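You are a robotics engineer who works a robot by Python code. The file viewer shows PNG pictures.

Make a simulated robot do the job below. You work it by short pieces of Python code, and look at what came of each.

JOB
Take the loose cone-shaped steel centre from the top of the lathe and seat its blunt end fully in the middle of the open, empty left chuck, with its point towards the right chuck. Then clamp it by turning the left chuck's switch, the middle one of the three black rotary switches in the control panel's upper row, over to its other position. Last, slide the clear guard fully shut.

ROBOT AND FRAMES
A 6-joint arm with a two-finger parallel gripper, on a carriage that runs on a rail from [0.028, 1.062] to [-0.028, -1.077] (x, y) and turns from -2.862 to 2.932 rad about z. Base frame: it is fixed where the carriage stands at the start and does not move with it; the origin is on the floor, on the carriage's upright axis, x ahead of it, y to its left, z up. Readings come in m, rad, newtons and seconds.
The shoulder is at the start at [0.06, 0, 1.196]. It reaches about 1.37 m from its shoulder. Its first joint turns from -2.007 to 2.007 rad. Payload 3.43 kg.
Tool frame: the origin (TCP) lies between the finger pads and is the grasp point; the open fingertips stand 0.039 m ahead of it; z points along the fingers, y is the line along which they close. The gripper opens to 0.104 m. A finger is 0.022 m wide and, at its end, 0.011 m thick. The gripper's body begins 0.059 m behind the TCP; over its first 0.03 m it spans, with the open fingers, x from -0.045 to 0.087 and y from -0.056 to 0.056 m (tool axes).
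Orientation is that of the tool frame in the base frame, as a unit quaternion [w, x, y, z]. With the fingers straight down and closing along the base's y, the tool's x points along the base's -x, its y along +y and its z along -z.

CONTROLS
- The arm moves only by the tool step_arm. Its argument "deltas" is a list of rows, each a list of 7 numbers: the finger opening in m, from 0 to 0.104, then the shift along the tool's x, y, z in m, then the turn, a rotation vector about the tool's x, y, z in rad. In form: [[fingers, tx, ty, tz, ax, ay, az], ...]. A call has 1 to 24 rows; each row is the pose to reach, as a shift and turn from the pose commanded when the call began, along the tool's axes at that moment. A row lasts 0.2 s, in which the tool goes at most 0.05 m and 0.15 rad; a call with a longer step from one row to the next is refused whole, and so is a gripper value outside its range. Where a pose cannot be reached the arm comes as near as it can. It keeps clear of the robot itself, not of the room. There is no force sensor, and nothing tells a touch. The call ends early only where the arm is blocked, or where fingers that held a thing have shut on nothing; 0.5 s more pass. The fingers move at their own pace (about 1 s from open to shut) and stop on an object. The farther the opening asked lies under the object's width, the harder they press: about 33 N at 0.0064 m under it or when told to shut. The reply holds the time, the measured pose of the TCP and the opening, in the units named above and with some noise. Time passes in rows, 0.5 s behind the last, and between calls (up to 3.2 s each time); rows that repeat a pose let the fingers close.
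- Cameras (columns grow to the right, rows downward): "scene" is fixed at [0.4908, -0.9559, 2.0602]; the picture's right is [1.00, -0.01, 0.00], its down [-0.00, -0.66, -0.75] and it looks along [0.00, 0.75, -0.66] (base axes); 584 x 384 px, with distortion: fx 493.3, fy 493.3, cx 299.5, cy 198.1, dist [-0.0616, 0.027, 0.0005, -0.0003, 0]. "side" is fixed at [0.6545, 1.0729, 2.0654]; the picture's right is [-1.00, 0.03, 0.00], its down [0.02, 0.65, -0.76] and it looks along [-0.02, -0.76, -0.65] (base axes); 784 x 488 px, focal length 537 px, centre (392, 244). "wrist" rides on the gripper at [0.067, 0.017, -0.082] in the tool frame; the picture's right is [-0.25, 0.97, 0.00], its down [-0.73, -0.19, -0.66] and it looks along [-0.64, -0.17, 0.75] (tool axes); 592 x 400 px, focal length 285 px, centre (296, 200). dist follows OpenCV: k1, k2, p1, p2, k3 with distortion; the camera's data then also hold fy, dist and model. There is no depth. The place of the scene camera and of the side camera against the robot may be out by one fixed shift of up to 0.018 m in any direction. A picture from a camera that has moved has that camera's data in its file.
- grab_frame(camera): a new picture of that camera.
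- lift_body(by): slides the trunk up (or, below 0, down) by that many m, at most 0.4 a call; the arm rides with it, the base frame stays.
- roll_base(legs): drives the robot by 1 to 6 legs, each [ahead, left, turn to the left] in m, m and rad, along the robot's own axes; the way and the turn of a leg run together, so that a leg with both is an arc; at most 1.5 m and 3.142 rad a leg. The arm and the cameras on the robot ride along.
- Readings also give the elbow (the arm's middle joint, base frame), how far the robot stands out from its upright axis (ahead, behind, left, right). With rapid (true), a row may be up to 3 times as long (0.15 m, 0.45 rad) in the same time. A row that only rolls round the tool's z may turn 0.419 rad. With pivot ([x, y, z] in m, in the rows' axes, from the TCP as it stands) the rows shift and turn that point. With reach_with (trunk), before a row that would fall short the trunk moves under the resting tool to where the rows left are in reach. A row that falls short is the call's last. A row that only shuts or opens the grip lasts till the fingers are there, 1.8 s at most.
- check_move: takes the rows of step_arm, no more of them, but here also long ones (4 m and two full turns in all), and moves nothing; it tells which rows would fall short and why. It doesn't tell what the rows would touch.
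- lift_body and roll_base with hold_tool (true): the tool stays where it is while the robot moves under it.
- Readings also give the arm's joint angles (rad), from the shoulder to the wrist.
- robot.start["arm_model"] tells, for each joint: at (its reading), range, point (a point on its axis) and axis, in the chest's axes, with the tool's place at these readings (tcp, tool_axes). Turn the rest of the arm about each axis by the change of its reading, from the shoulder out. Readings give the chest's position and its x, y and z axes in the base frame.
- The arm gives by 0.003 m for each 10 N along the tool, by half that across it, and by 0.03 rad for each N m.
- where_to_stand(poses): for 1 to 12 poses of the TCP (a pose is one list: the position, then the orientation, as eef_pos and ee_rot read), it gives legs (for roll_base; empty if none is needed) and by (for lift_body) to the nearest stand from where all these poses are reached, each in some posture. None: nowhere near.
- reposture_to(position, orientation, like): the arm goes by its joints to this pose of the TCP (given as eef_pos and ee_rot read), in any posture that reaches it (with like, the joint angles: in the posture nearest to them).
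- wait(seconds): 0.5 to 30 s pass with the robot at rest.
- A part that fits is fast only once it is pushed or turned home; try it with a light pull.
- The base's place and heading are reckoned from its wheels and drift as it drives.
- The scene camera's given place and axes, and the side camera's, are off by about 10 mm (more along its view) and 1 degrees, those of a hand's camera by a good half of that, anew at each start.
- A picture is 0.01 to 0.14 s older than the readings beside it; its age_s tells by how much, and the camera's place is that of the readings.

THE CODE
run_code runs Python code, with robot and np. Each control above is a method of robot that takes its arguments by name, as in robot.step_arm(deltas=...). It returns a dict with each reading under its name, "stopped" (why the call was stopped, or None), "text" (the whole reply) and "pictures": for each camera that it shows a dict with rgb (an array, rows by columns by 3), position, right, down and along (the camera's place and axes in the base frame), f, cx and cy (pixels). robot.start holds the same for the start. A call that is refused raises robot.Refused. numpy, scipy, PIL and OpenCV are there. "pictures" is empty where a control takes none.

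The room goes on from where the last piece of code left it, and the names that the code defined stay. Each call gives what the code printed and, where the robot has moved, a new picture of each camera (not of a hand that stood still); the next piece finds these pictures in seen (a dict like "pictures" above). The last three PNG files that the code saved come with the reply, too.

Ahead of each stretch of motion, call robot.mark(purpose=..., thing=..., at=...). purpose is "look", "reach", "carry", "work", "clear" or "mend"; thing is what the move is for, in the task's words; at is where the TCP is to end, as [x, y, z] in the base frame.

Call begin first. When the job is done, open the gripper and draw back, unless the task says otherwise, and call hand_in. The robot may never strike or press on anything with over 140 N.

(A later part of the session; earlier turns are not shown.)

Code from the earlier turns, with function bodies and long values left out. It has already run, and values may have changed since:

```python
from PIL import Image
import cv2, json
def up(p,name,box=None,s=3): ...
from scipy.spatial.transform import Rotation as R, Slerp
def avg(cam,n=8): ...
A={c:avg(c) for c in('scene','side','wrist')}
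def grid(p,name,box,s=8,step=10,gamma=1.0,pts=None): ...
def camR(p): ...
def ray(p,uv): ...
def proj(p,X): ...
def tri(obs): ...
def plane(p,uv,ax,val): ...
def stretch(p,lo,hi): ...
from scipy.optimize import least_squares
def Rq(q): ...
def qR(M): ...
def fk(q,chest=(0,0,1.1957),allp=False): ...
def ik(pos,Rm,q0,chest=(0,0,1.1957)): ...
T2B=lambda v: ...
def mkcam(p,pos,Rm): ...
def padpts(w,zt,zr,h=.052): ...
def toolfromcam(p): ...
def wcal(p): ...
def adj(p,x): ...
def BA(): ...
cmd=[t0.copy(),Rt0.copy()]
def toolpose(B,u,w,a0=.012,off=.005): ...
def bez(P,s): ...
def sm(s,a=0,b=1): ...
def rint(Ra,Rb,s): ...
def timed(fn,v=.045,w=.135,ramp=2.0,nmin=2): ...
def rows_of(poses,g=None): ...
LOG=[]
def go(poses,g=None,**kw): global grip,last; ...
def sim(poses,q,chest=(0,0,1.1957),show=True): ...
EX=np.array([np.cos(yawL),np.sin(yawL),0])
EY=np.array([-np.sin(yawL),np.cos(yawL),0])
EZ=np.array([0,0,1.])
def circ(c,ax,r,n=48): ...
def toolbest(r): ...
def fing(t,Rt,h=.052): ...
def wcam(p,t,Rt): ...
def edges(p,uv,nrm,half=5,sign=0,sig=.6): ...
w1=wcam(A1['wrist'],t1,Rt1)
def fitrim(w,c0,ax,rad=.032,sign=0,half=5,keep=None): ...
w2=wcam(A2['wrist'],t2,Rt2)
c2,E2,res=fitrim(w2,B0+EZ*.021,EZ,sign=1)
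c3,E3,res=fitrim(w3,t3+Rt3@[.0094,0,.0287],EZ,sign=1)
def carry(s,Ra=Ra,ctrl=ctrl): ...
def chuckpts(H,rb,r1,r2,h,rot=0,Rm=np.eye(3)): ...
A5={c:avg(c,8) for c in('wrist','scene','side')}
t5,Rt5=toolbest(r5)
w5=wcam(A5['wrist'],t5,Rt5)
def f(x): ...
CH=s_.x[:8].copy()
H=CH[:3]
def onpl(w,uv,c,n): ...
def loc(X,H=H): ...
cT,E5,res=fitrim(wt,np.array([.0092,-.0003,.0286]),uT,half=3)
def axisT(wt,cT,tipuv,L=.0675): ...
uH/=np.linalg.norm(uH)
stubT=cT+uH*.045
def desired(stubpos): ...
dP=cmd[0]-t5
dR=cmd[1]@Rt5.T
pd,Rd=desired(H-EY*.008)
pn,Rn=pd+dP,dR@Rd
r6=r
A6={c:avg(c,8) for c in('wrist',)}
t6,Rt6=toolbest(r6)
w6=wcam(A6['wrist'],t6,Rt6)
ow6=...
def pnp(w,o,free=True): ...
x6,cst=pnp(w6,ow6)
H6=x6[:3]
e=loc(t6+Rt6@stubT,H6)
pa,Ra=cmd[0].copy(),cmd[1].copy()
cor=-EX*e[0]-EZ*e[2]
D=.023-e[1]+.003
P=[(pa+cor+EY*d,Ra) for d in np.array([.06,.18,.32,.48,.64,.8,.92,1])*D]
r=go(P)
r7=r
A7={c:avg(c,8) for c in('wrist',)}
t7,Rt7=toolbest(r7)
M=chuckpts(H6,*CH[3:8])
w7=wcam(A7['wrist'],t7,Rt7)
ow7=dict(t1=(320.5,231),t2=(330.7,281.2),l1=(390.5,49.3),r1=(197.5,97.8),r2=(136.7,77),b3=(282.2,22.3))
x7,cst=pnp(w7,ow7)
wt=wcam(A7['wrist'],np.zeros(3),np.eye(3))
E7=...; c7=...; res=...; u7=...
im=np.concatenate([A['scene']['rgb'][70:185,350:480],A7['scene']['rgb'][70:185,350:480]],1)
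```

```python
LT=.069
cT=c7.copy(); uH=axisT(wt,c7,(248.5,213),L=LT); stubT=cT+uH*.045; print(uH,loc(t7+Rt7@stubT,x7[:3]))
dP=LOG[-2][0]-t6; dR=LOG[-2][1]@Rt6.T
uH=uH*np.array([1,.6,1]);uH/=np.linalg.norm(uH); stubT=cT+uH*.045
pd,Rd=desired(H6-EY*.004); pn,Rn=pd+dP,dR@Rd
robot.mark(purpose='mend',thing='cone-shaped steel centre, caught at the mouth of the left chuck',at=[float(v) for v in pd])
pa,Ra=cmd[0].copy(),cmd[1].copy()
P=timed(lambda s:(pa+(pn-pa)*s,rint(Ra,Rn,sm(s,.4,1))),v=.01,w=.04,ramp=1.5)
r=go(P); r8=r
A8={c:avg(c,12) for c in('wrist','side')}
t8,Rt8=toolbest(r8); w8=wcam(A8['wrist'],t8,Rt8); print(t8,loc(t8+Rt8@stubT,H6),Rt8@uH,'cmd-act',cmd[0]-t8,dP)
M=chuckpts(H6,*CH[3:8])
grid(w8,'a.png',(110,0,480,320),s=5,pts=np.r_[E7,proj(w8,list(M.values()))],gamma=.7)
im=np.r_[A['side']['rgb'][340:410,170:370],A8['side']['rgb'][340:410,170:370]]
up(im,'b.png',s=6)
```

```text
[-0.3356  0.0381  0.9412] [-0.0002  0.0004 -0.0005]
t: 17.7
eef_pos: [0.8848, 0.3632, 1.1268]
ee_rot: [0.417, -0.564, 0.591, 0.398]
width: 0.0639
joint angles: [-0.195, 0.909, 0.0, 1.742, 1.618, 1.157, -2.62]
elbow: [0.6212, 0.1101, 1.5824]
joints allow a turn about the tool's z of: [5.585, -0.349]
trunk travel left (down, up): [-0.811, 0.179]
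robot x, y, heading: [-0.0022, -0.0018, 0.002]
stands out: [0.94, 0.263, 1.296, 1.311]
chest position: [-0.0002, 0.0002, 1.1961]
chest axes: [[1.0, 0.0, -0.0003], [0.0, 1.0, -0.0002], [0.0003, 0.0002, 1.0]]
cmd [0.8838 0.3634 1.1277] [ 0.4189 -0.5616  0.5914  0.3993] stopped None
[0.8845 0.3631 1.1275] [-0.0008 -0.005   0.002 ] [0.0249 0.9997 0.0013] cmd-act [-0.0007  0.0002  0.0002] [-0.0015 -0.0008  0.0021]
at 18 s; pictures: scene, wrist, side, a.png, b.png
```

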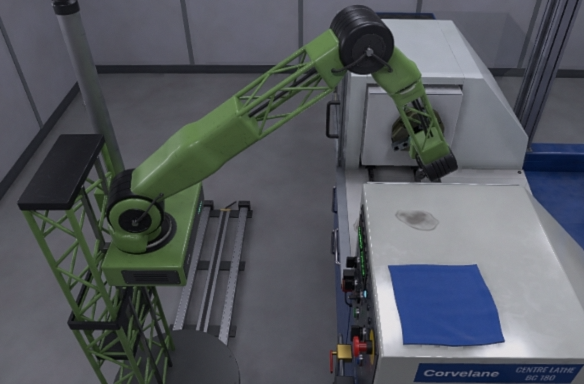

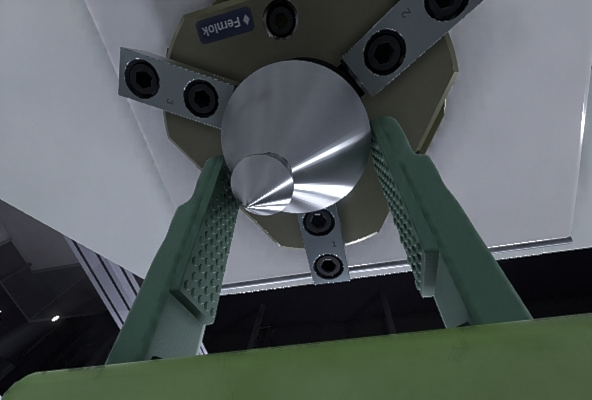

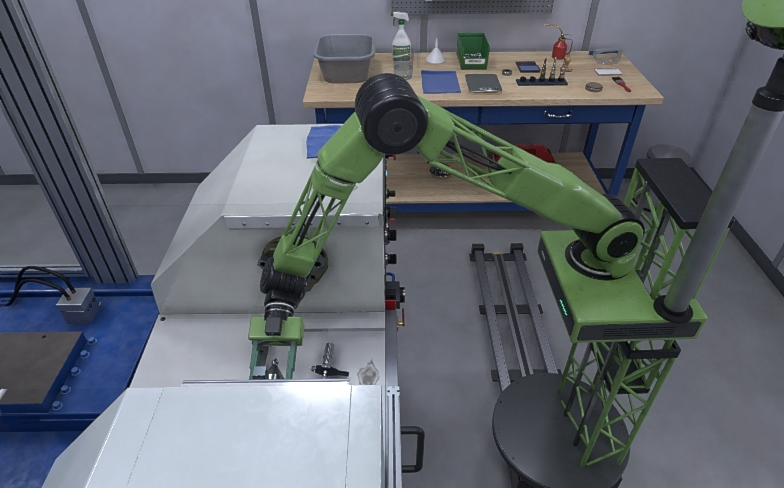

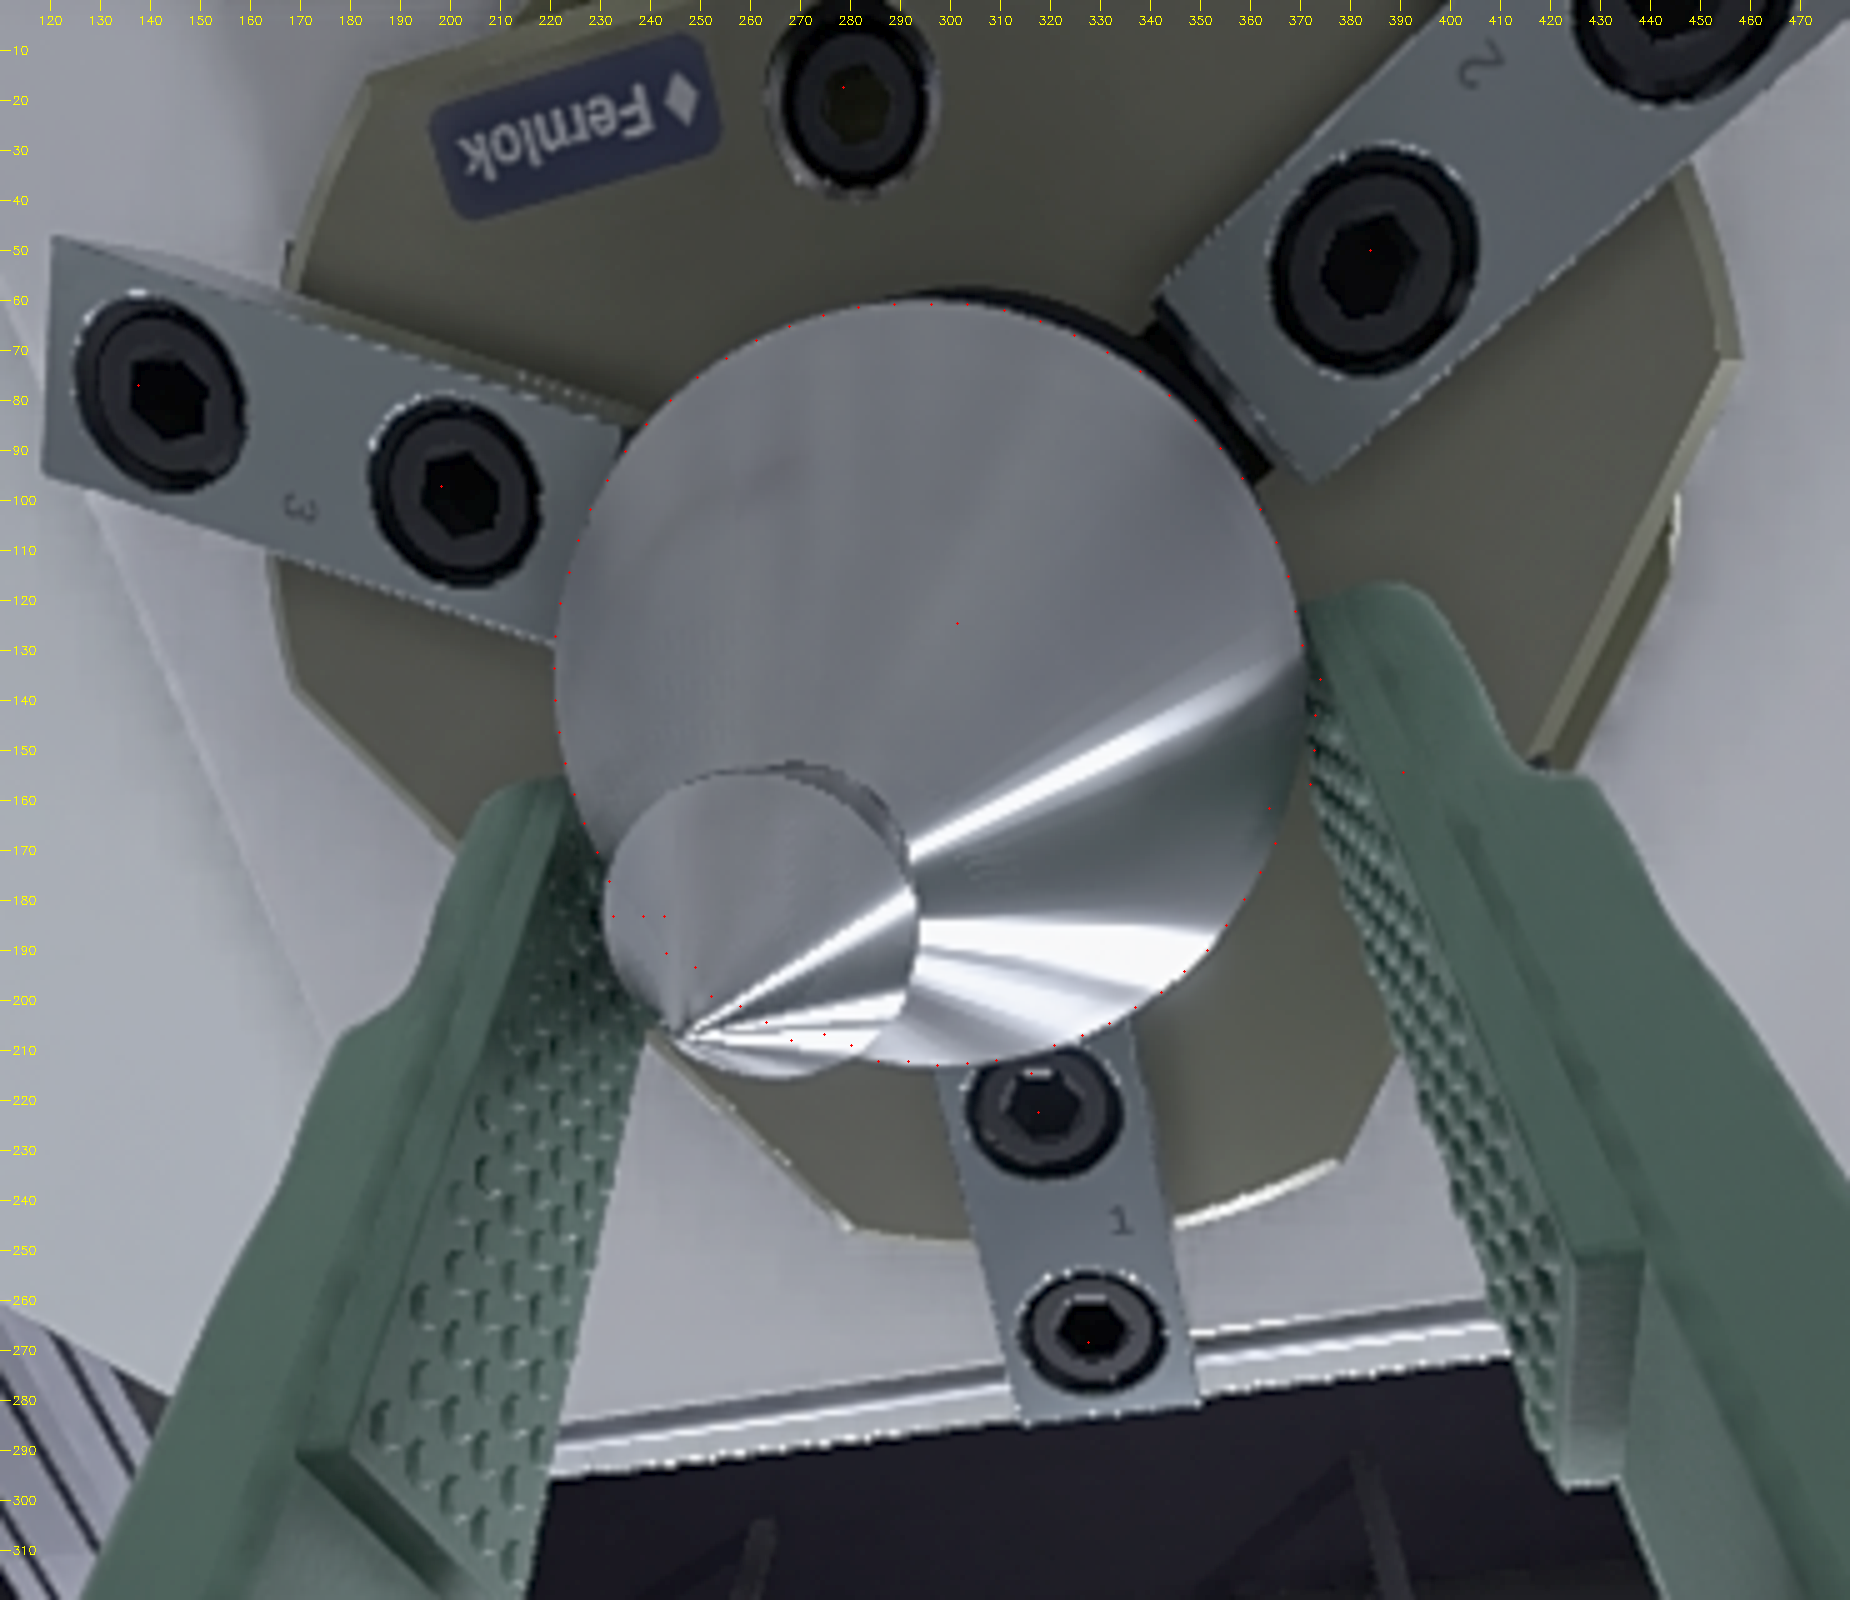

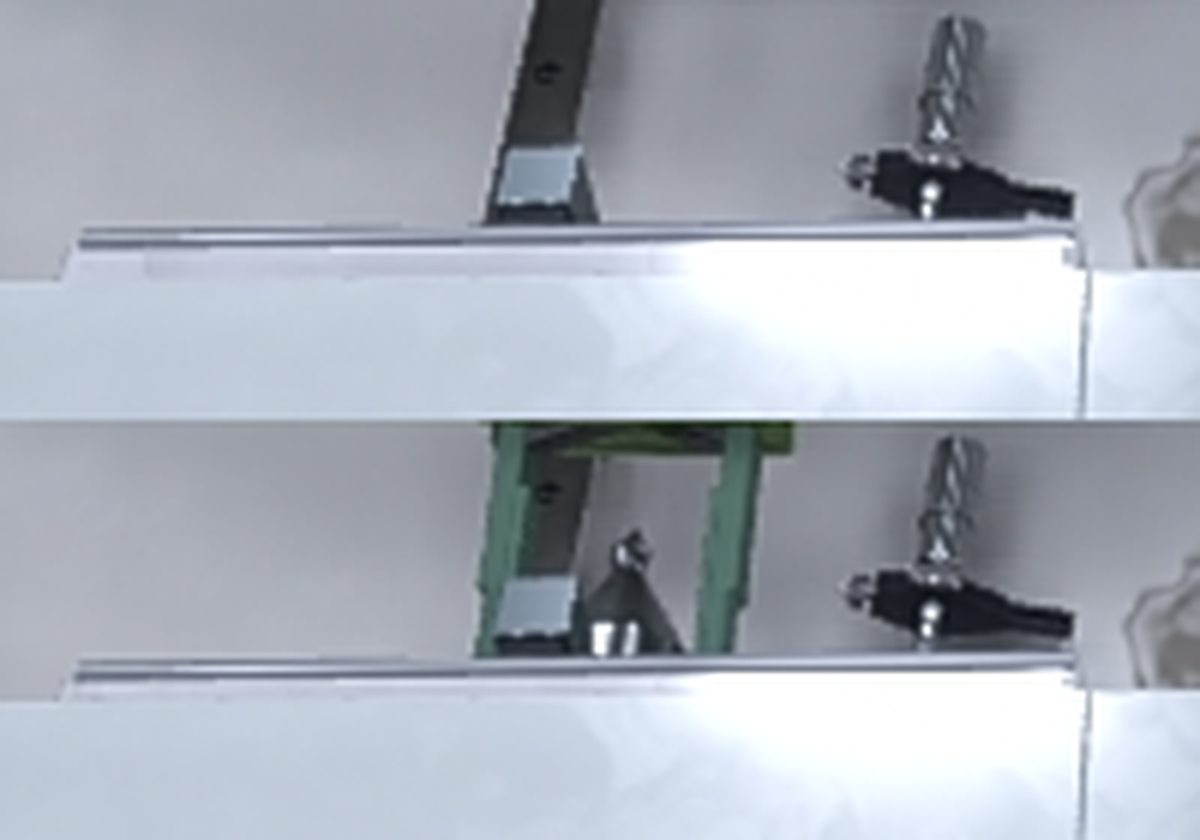

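```python
def circ_edges(w,c,ax,rad,half=3,sign=0,n=60):
    uv=proj(w,circ(c,ax,rad,n)); N=uv-uv.mean(0); N/=np.linalg.norm(N,axis=1)[:,None]
    ok=(uv[:,0]>4)&(uv[:,0]<588)&(uv[:,1]>4)&(uv[:,1]<396)
    if ok.sum()==0: return np.zeros((0,2))
    E,st=edges(w,uv[ok],N[ok],half=half,sign=sign); return E
def cres(w,E,c,ax,rad):
    if len(E)==0: return np.zeros(0)
    D=np.c_[(E[:,0]-w['cx'])/w['f'],(E[:,1]-w['cy'])/w['f'],np.ones(len(E))]@camR(w).T; o=w['position']
    t=((c-o)@ax)/(D@ax); return (np.linalg.norm(o+D*t[:,None]-c,axis=1)-rad)/t*w['f']
JB=['t1','t2','l1','l2','r1','r2']
def fitchuck(w,H0,verbose=True):
    x=np.r_[H0,0,0,0,.0537,.009]
    def model(x):
        Rm=R.from_rotvec(x[3:6]).as_matrix(); return chuckpts(x[:3],CH[3],x[6],CH[5],CH[6],CH[7],Rm),Rm@EY
    for half in(4,2.5,1.5):
        M,ax=model(x); Es={k:circ_edges(w,M[k],ax,x[7],half,1) for k in JB}
        def f(x):
            M,ax=model(x); return np.concatenate([cres(w,Es[k],M[k],ax,x[7])/.2 for k in JB])
        s=least_squares(f,x,loss='cauchy',x_scale=1e-3); x=s.x
    if verbose: print('chuck',x,'inl',(abs(s.fun)<2).mean().round(2))
    return x[:3],model(x)[1],np.concatenate(list(Es.values())),x
F={}
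for n,w,H0 in(('6',w6,H6),('7',w7,x7[:3]),('8',w8,H6+EY*.004)): F[n]=fitchuck(w,H0)
# bore and seat in picture 5
for nm,rad,sg,hf in(('ring outer',.011,-1,1.5),('bore',.0102,1,1.2),('seat',.0362,1,3)):
    E=circ_edges(w5,H,EY,rad,hf,sg,120); E=E[np.linalg.norm(E-[296.5,138],axis=1)>79]
    s=least_squares(lambda x:cres(w5,E,H+EX*x[0]+EZ*x[1],EY,x[2])/.2,[0,0,rad],loss='cauchy',x_scale=1e-3); print(nm,(s.x*1000).round(2),(abs(s.fun)<2).mean())
E=circ_edges(w5,chuckpts(H,*CH[3:8])['r1'],EY,.009,3,1); b=chuckpts(H,CH[3],F['6'][3][6],CH[5],CH[6],CH[7],R.from_rotvec(F['6'][3][3:6]).as_matrix())['r1']
s=least_squares(lambda x:cres(w5,E,b+EX*x[0]+EZ*x[1],EY,x[2])/.2,[0,0,.009],loss='cauchy',x_scale=1e-3); print('r1',(s.x*1000).round(2))
grid(w8,'a.png',(110,0,480,320),s=4,pts=F['8'][2],gamma=.7)
grid(w5,'b.png',(255,20,310,75),s=16,gamma=.5)
grid(A5['side'],'c.png',(255,340,292,378),s=24,gamma=.5,step=2)
```

```text
chuck [ 0.888   0.433   1.107  -0.0033  0.0022 -0.      0.0536  0.0093] inl 0.89
chuck [ 0.8879  0.4399  1.1075 -0.0067  0.0011  0.0004  0.0536  0.0093] inl 0.88
chuck [ 0.8879  0.4372  1.1082 -0.0052  0.0011  0.0004  0.0536  0.0094] inl 0.88
ring outer [-0.12  0.14 11.24] 1.0
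bore [-0.15  0.11 10.19] 1.0
seat [-0.15  0.02 36.34] 0.6938775510204082
r1 [-0.07  0.34  9.32]
at 18 s; pictures: a.png, b.png, c.png
```

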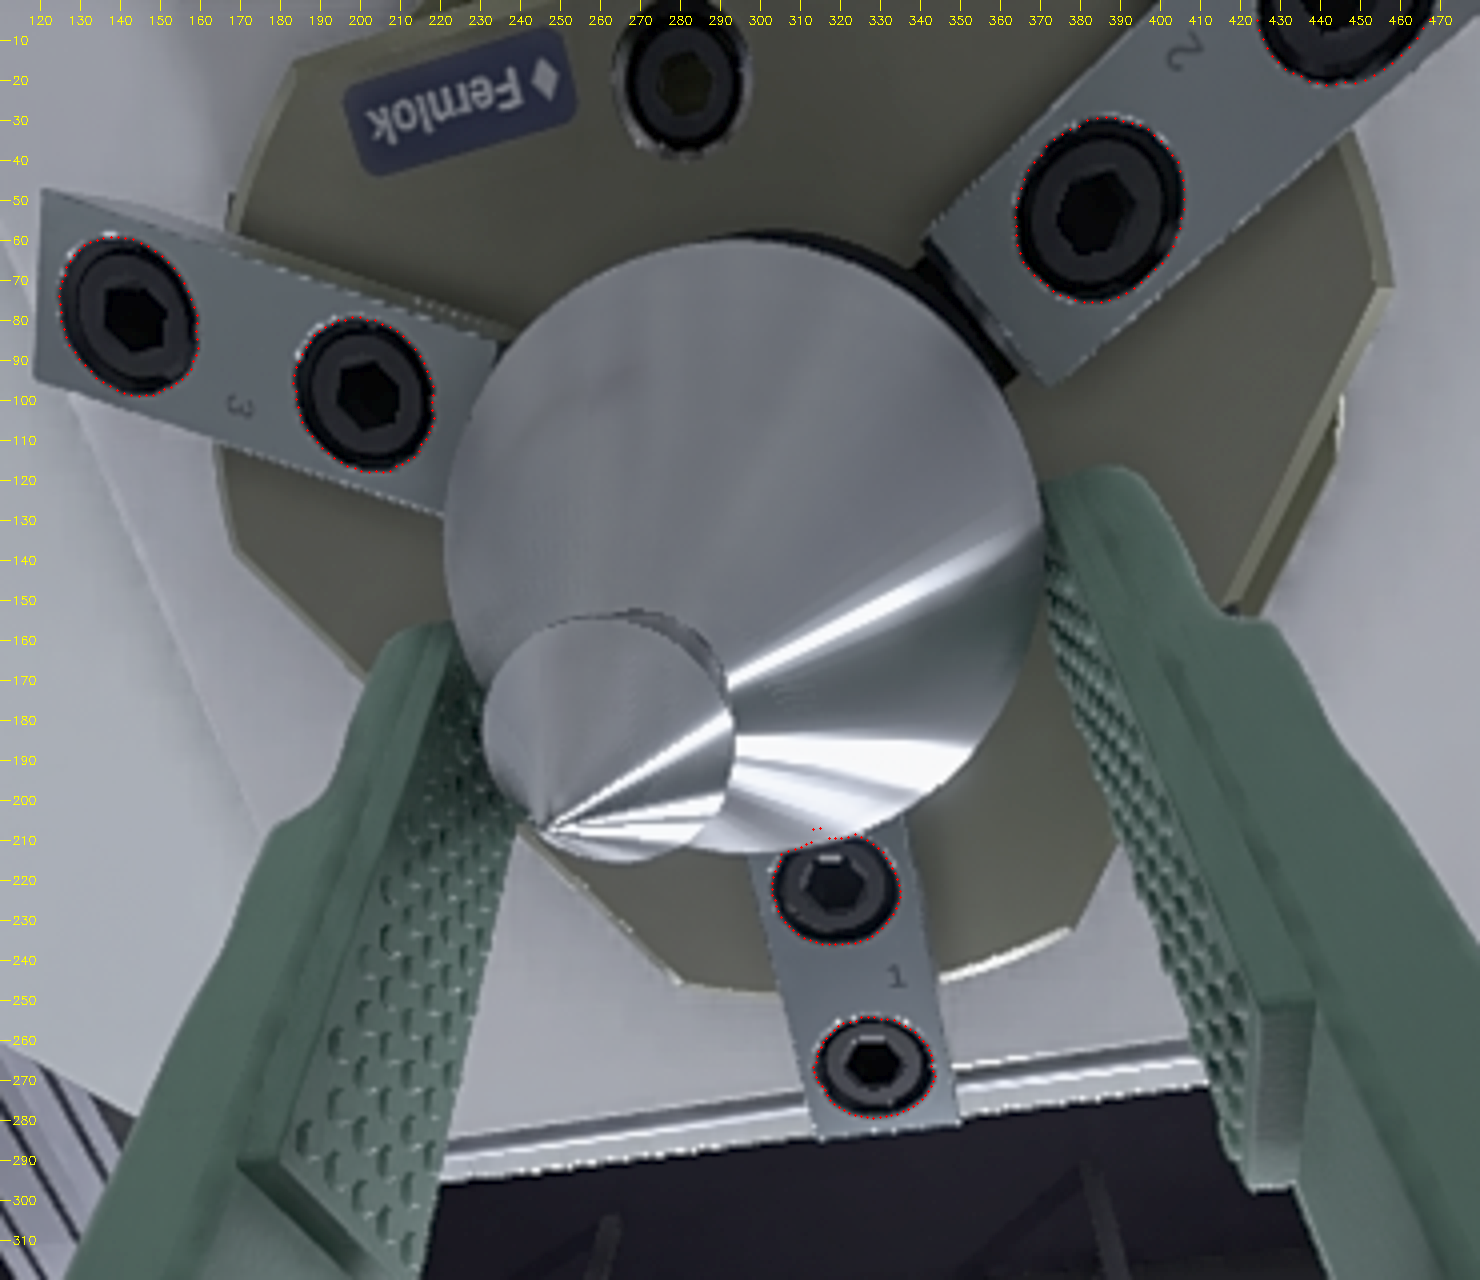

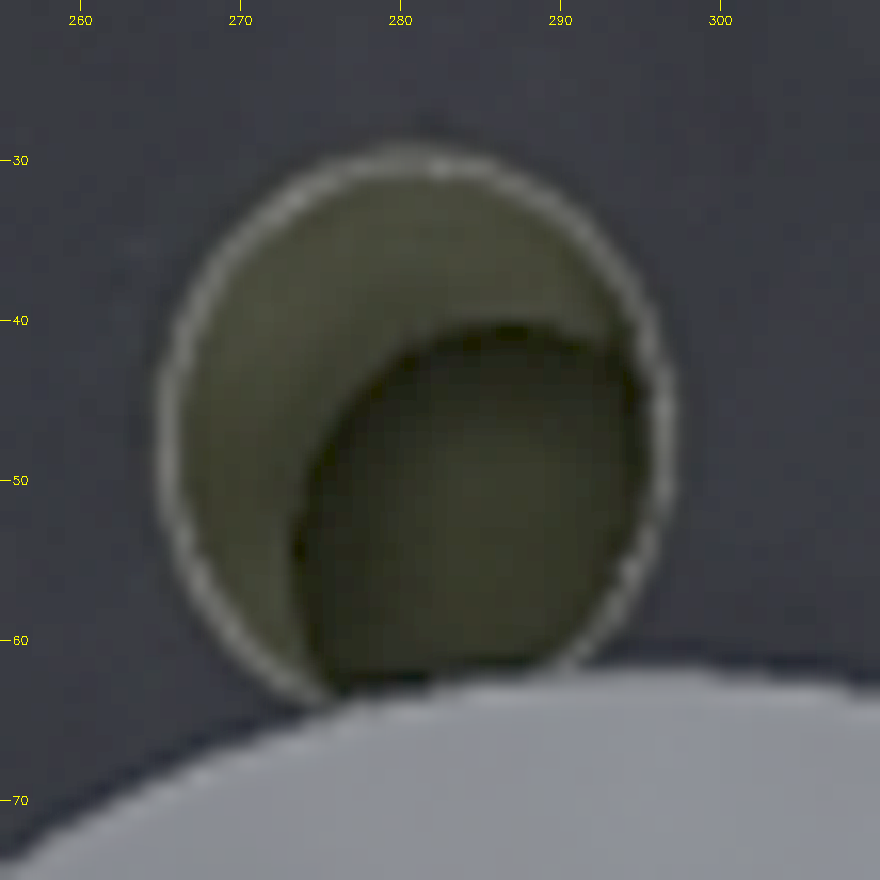

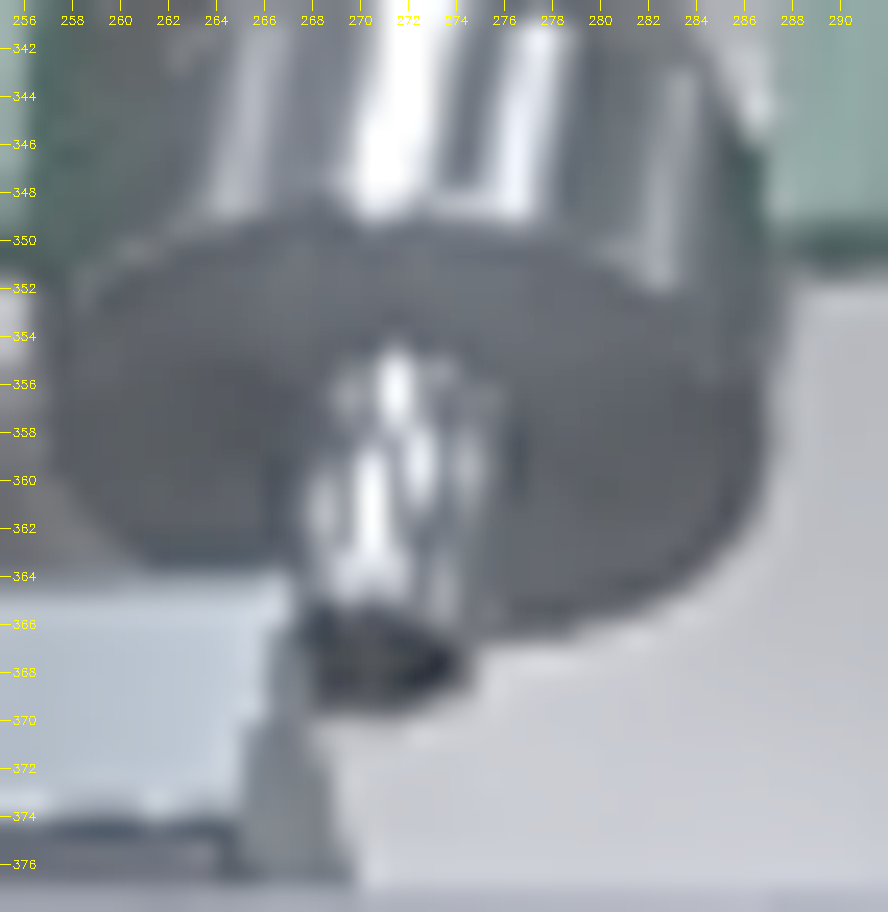

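```python
def fitcentre(w,c0,u0,tipuv,L=.069):
    c,u=c0.copy(),u0.copy()
    for half in(5,2.5,1.5):
        E=circ_edges(w,c,u,.032,half,0,120); hd=proj(w,c-u*.055)[0]; E=E[np.linalg.norm(E-hd,axis=1)>37]
        s=least_squares(lambda x:cres(w,E,x,axisT(w,x,tipuv,L),.032)/.15,c,loss='cauchy',x_scale=1e-3); c=s.x;u=axisT(w,c,tipuv,L)
    return c,u,(abs(s.fun)<2).mean()
def rel(w,t,Rt,Fi,tipuv,L=.069):
    c,u,inl=fitcentre(w,t+Rt@cT,Rt@uH,tipuv,L); Hc,ax=Fi[0],Fi[1]
    ex=np.cross(ax,EZ);ex/=np.linalg.norm(ex);B=np.array([ex,ax,np.cross(ex,ax)])
    print('stub mm',(B@(c+u*.045-Hc)*1000).round(2),'collar top',(B@(c-Hc)*1000).round(2),'tilt',B@u,'inl',round(inl,2),'| in tool',Rt.T@(c-t),Rt.T@u)
    return c,u
for L in(.068,.069,.070):
    rel(w6,t6,Rt6,F['6'],(254.3,188.2),L);rel(w7,t7,Rt7,F['7'],(248.5,213),L);rel(w8,t8,Rt8,F['8'],(246.5,207.8),L)
    print('standing',fitcentre(w2,c2,-EZ,(249.9,184),L)[:2],fitcentre(w1,c2,-EZ,(298,142),L)[:2])
ims=[]
for w,(u_,v_) in((w6,(254,188)),(w7,(248,213)),(w8,(246,208))):
    grid(w,'t.png',(u_-10,v_-10,u_+14,v_+10),s=24,step=2); ims.append(np.array(Image.open('t.png')))
Image.fromarray(np.concatenate(ims,1)).save('t.png')
```

```text
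stub mm [-0.22 -8.01  0.03] collar top [  0.03 -53.01   0.01] tilt [-0.0057  1.      0.0003] inl 0.88 | in tool [ 0.0094 -0.0003  0.0281] [-0.3953  0.0147  0.9184]
stub mm [-0.45  1.14 -1.08] collar top [  1.27 -43.68   2.64] tilt [-0.0382  0.9958 -0.0827] inl 0.88 | in tool [ 0.0103 -0.0004  0.0267] [-0.3291  0.0453  0.9432]
stub mm [-1.63 -7.58  1.04] collar top [ -0.53 -52.56   0.31] tilt [-0.0243  0.9996  0.0162] inl 0.85 | in tool [ 0.0104 -0.0004  0.0267] [-0.3446  0.0463  0.9376]
standing (array([ 0.6813, -0.2181,  1.3021]), array([-0.0091,  0.0046, -0.9999])) (array([ 0.6808, -0.2176,  1.3018]), array([-0.0056, -0.0005, -1.    ]))
stub mm [-0.06 -8.    0.14] collar top [ -0. -53.  -0.] tilt [-0.0014  1.      0.0033] inl 0.86 | in tool [ 0.0094 -0.0002  0.0281] [-0.398   0.0104  0.9173]
stub mm [-0.22  1.26 -0.88] collar top [  1.25 -43.58   2.62] tilt [-0.0328  0.9964 -0.0778] inl 0.9 | in tool [ 0.0103 -0.0004  0.0268] [-0.3338  0.04    0.9418]
stub mm [-1.4  -7.47  1.21] collar top [ -0.55 -52.45   0.29] tilt [-0.0189  0.9996  0.0204] inl 0.86 | in tool [ 0.0104 -0.0004  0.0268] [-0.3486  0.0409  0.9364]
standing (array([ 0.6813, -0.218 ,  1.3021]), array([-0.0067,  0.0002, -1.    ])) (array([ 0.6808, -0.2175,  1.3018]), array([-0.0045, -0.0019, -1.    ]))
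stub mm [ 0.1  -7.92  0.25] collar top [ -0.02 -52.92  -0.02] tilt [0.0027 1.     0.006 ] inl 0.89 | in tool [ 0.0094 -0.0002  0.0282] [-0.4005  0.0063  0.9163]
stub mm [ 0.01  1.38 -0.69] collar top [  1.24 -43.48   2.59] tilt [-0.0274  0.997  -0.073 ] inl 0.91 | in tool [ 0.0102 -0.0004  0.0269] [-0.3384  0.0345  0.9404]
stub mm [-1.17 -7.39  1.39] collar top [ -0.56 -52.37   0.28] tilt [-0.0135  0.9996  0.0248] inl 0.86 | in tool [ 0.0104 -0.0004  0.0268] [-0.3528  0.0355  0.935 ]
standing (array([ 0.6813, -0.218 ,  1.302 ]), array([-0.0044, -0.0041, -1.    ])) (array([ 0.6808, -0.2176,  1.3018]), array([-0.0034, -0.0037, -1.    ]))
at 18 s; pictures: t.png
```

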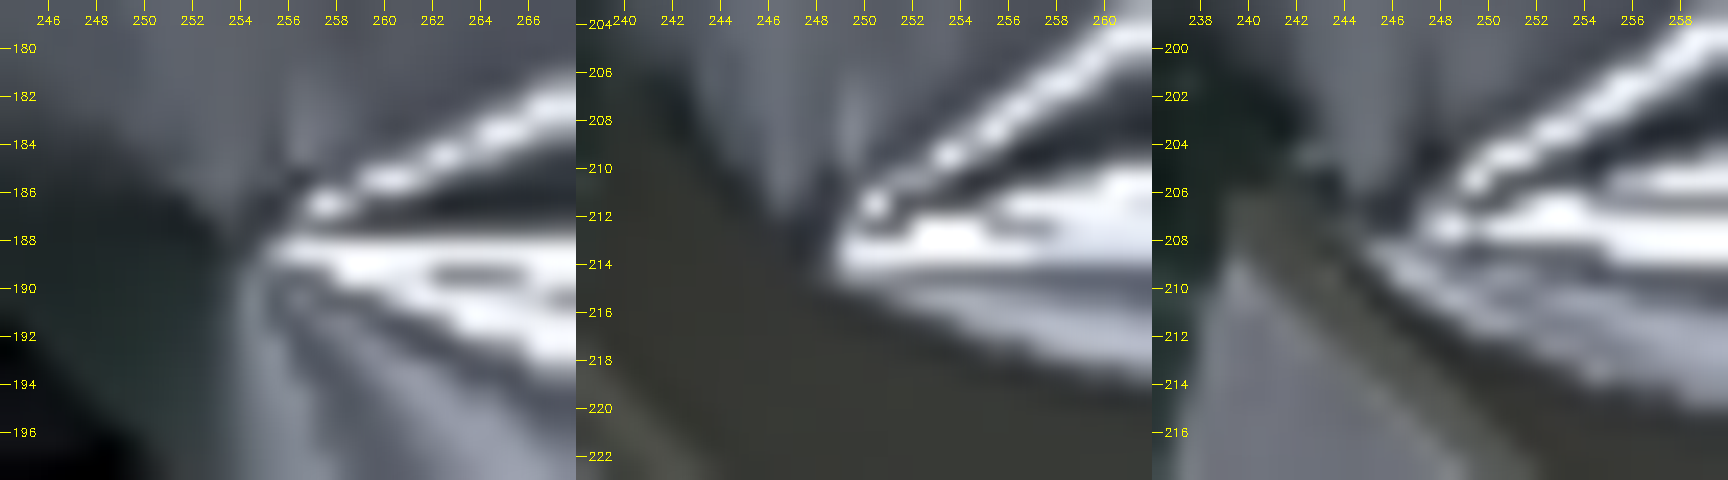

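```python
c8,u8=rel(w8,t8,Rt8,F['8'],(246.2,207.6)); cT=Rt8.T@(c8-t8); uH=Rt8.T@u8; stubT=cT+uH*.045
def nudge(d,rot=(0,0,0),n=2,g=None):
    pa,Ra=cmd[0].copy(),cmd[1].copy(); s0=pa+Ra@stubT; dv=EX*d[0]+EY*d[1]+EZ*d[2]; P=[]
    for i in range(1,n+1):
        s=i/n; Rm=R.from_rotvec((EX*rot[0]+EY*rot[1]+EZ*rot[2])*s).as_matrix()@Ra; P.append((s0+dv*s-Rm@stubT,Rm))
    return go(P,g)
def tiptrack(w,ref,uv,h=14):
    a=ref['rgbf'].mean(2).astype(np.float32); b=w['rgbf'].mean(2).astype(np.float32); u,v=int(uv[0]),int(uv[1])
    T=a[v-14:v+3,u-1:u+20]; m=cv2.matchTemplate(b[v-14-30:v+3+30,u-1-30:u+20+30],T,cv2.TM_CCOEFF_NORMED); j,i=np.unravel_index(m.argmax(),m.shape)
    sub=lambda a,b,c:(a-c)/(2*(a-2*b+c))
    return np.array(uv)+[i-30+sub(*m[j,i-1:i+2]),j-30+sub(*m[j-1:j+2,i])],m.max()
Hc=F['8'][0]
def measure(r,tip=None):
    global Hc,wl,tl,Rl,Fl
    tl,Rl=toolbest(r); wl=wcam(avg('wrist',12),tl,Rl); Fl=fitchuck(wl,Hc); Hc=Fl[0]
    uv,q=tiptrack(wl,w8,(246.2,207.6)); print('tip',uv,q,'cmd-act',cmd[0]-tl)
    c,u=rel(wl,tl,Rl,Fl,uv if tip is None else tip)
    grid(wl,'a.png',(80,0,500,340),s=4,pts=np.r_[Fl[2],[uv],proj(wl,circ(c,u,.032))],gamma=.7); return c,u
robot.mark(purpose='work',thing='seat the centre in the left chuck',at=[float(v) for v in t8+EY*.030])
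r=nudge((.001,.0057,-.0005),rot=(-.02,0,-.019))
c,u=measure(r)
```

```text
stub mm [-1.42 -7.47  1.23] collar top [ -0.54 -52.45   0.28] tilt [-0.0195  0.9996  0.0211] inl 0.87 | in tool [ 0.0104 -0.0004  0.0268] [-0.3493  0.0415  0.9361]
t: 18.7
eef_pos: [0.8858, 0.3684, 1.1275]
ee_rot: [0.415, -0.561, 0.602, 0.388]
width: 0.0639
joint angles: [-0.206, 0.902, 0.0, 1.749, 1.634, 1.126, -2.615]
elbow: [0.6193, 0.1139, 1.5862]
joints allow a turn about the tool's z of: [5.585, -0.349]
trunk travel left (down, up): [-0.811, 0.179]
robot x, y, heading: [-0.0022, -0.0018, 0.002]
stands out: [0.937, 0.262, 1.296, 1.311]
chest position: [0.0, 0.0002, 1.1961]
chest axes: [[1.0, 0.0, -0.0005], [0.0, 1.0, -0.0002], [0.0005, 0.0002, 1.0]]
cmd [0.8837 0.3694 1.1285] [ 0.4169 -0.56    0.6008  0.3895] stopped None
chuck [ 0.8881  0.4375  1.1082 -0.0047  0.0009  0.0029  0.0536  0.0094] inl 0.91
tip [246.1372 207.539 ] 0.9814762 cmd-act [-0.0008  0.0001  0.0008]
stub mm [-0.55 -1.91  0.15] collar top [ -0.7  -46.91   0.1 ] tilt [0.0034 1.     0.0011] inl 0.87 | in tool [ 0.0104 -0.0004  0.0268] [-0.3495  0.0417  0.936 ]
at 19 s; pictures: scene, wrist, side, a.png
```

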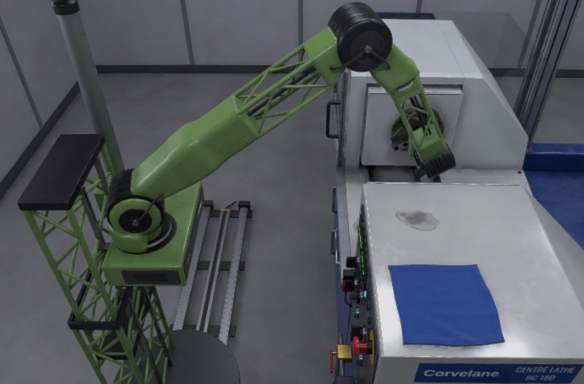

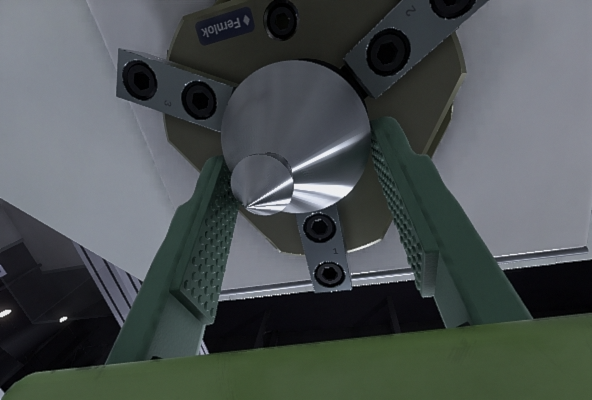

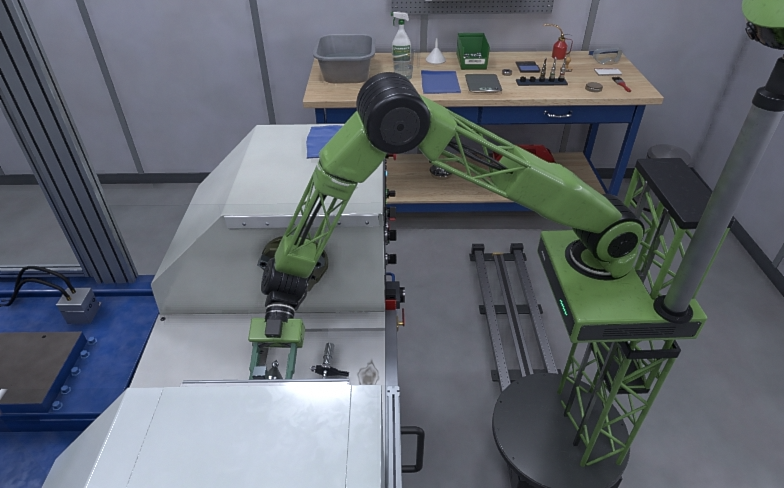

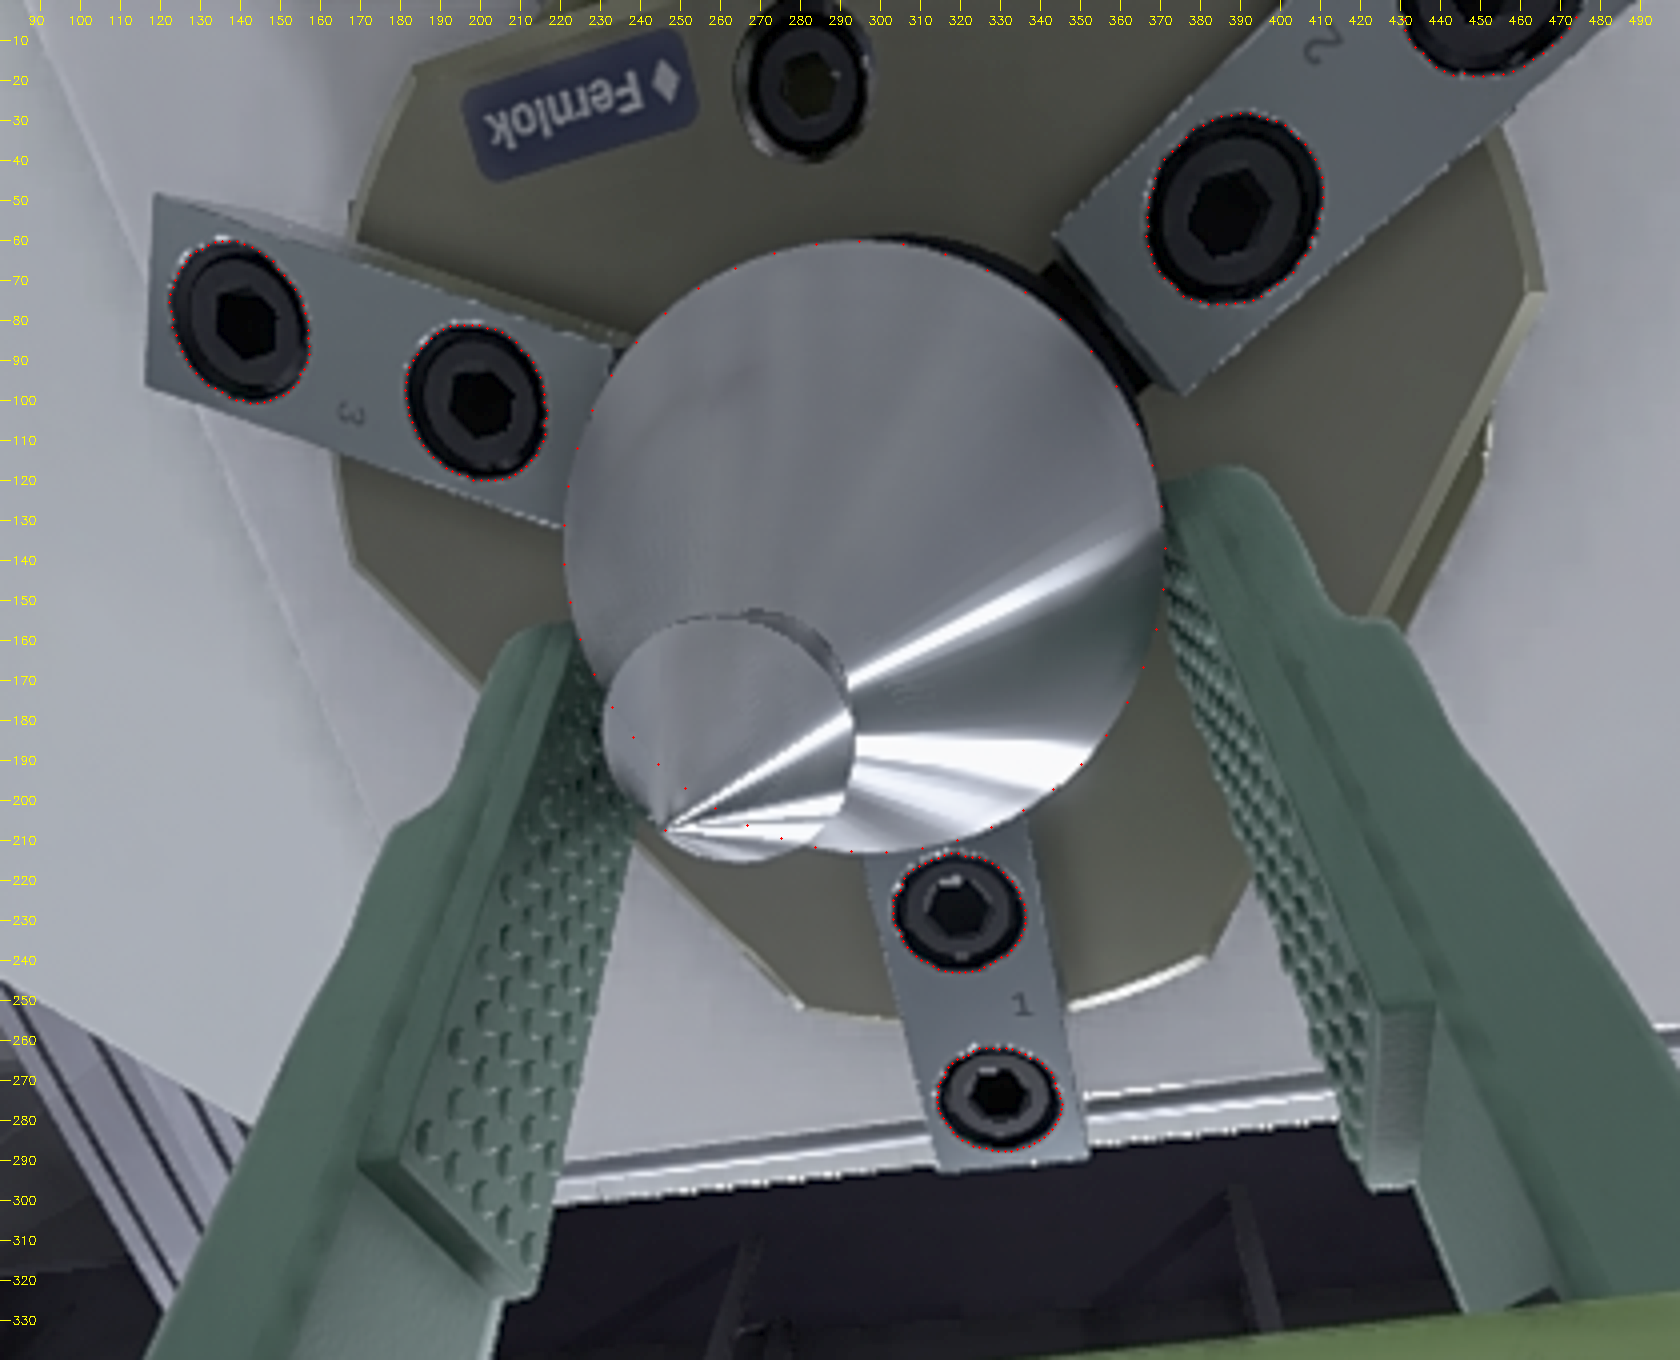

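```python
pa,Ra=cmd[0].copy(),cmd[1].copy(); cor=EX*.0006+EZ*.0002
r=go([(pa+cor+EY*d,Ra) for d in(.0007,.0022,.0045,.007)])
c,u=measure(r)
```

```text
t: 20.0
eef_pos: [0.8848, 0.3768, 1.1289]
ee_rot: [0.414, -0.561, 0.602, 0.388]
width: 0.0639
joint angles: [-0.215, 0.902, 0.0, 1.745, 1.639, 1.119, -2.609]
elbow: [0.6188, 0.12, 1.589]
joints allow a turn about the tool's z of: [5.585, -0.349]
trunk travel left (down, up): [-0.811, 0.179]
robot x, y, heading: [-0.0022, -0.0018, 0.002]
stands out: [0.938, 0.262, 1.296, 1.311]
chest position: [0.0, 0.0003, 1.1961]
chest axes: [[1.0, -0.0001, -0.0005], [0.0001, 1.0, -0.0003], [0.0005, 0.0003, 1.0]]
cmd [0.8845 0.3764 1.1287] [ 0.4169 -0.56    0.6008  0.3895] stopped None
chuck [ 0.8873  0.4382  1.1085 -0.0041  0.0025  0.0012  0.0536  0.0094] inl 0.91
tip [247.3877 207.7681] 0.8695767 cmd-act [ 0.0003 -0.0007  0.0002]
stub mm [-0.07  5.2   0.46] collar top [ -0.3 -39.8   0.6] tilt [ 0.0051  1.     -0.0031] inl 0.85 | in tool [ 0.0104 -0.0004  0.0268] [-0.3482  0.0385  0.9366]
at 20 s; pictures: scene, wrist, side, a.png
```

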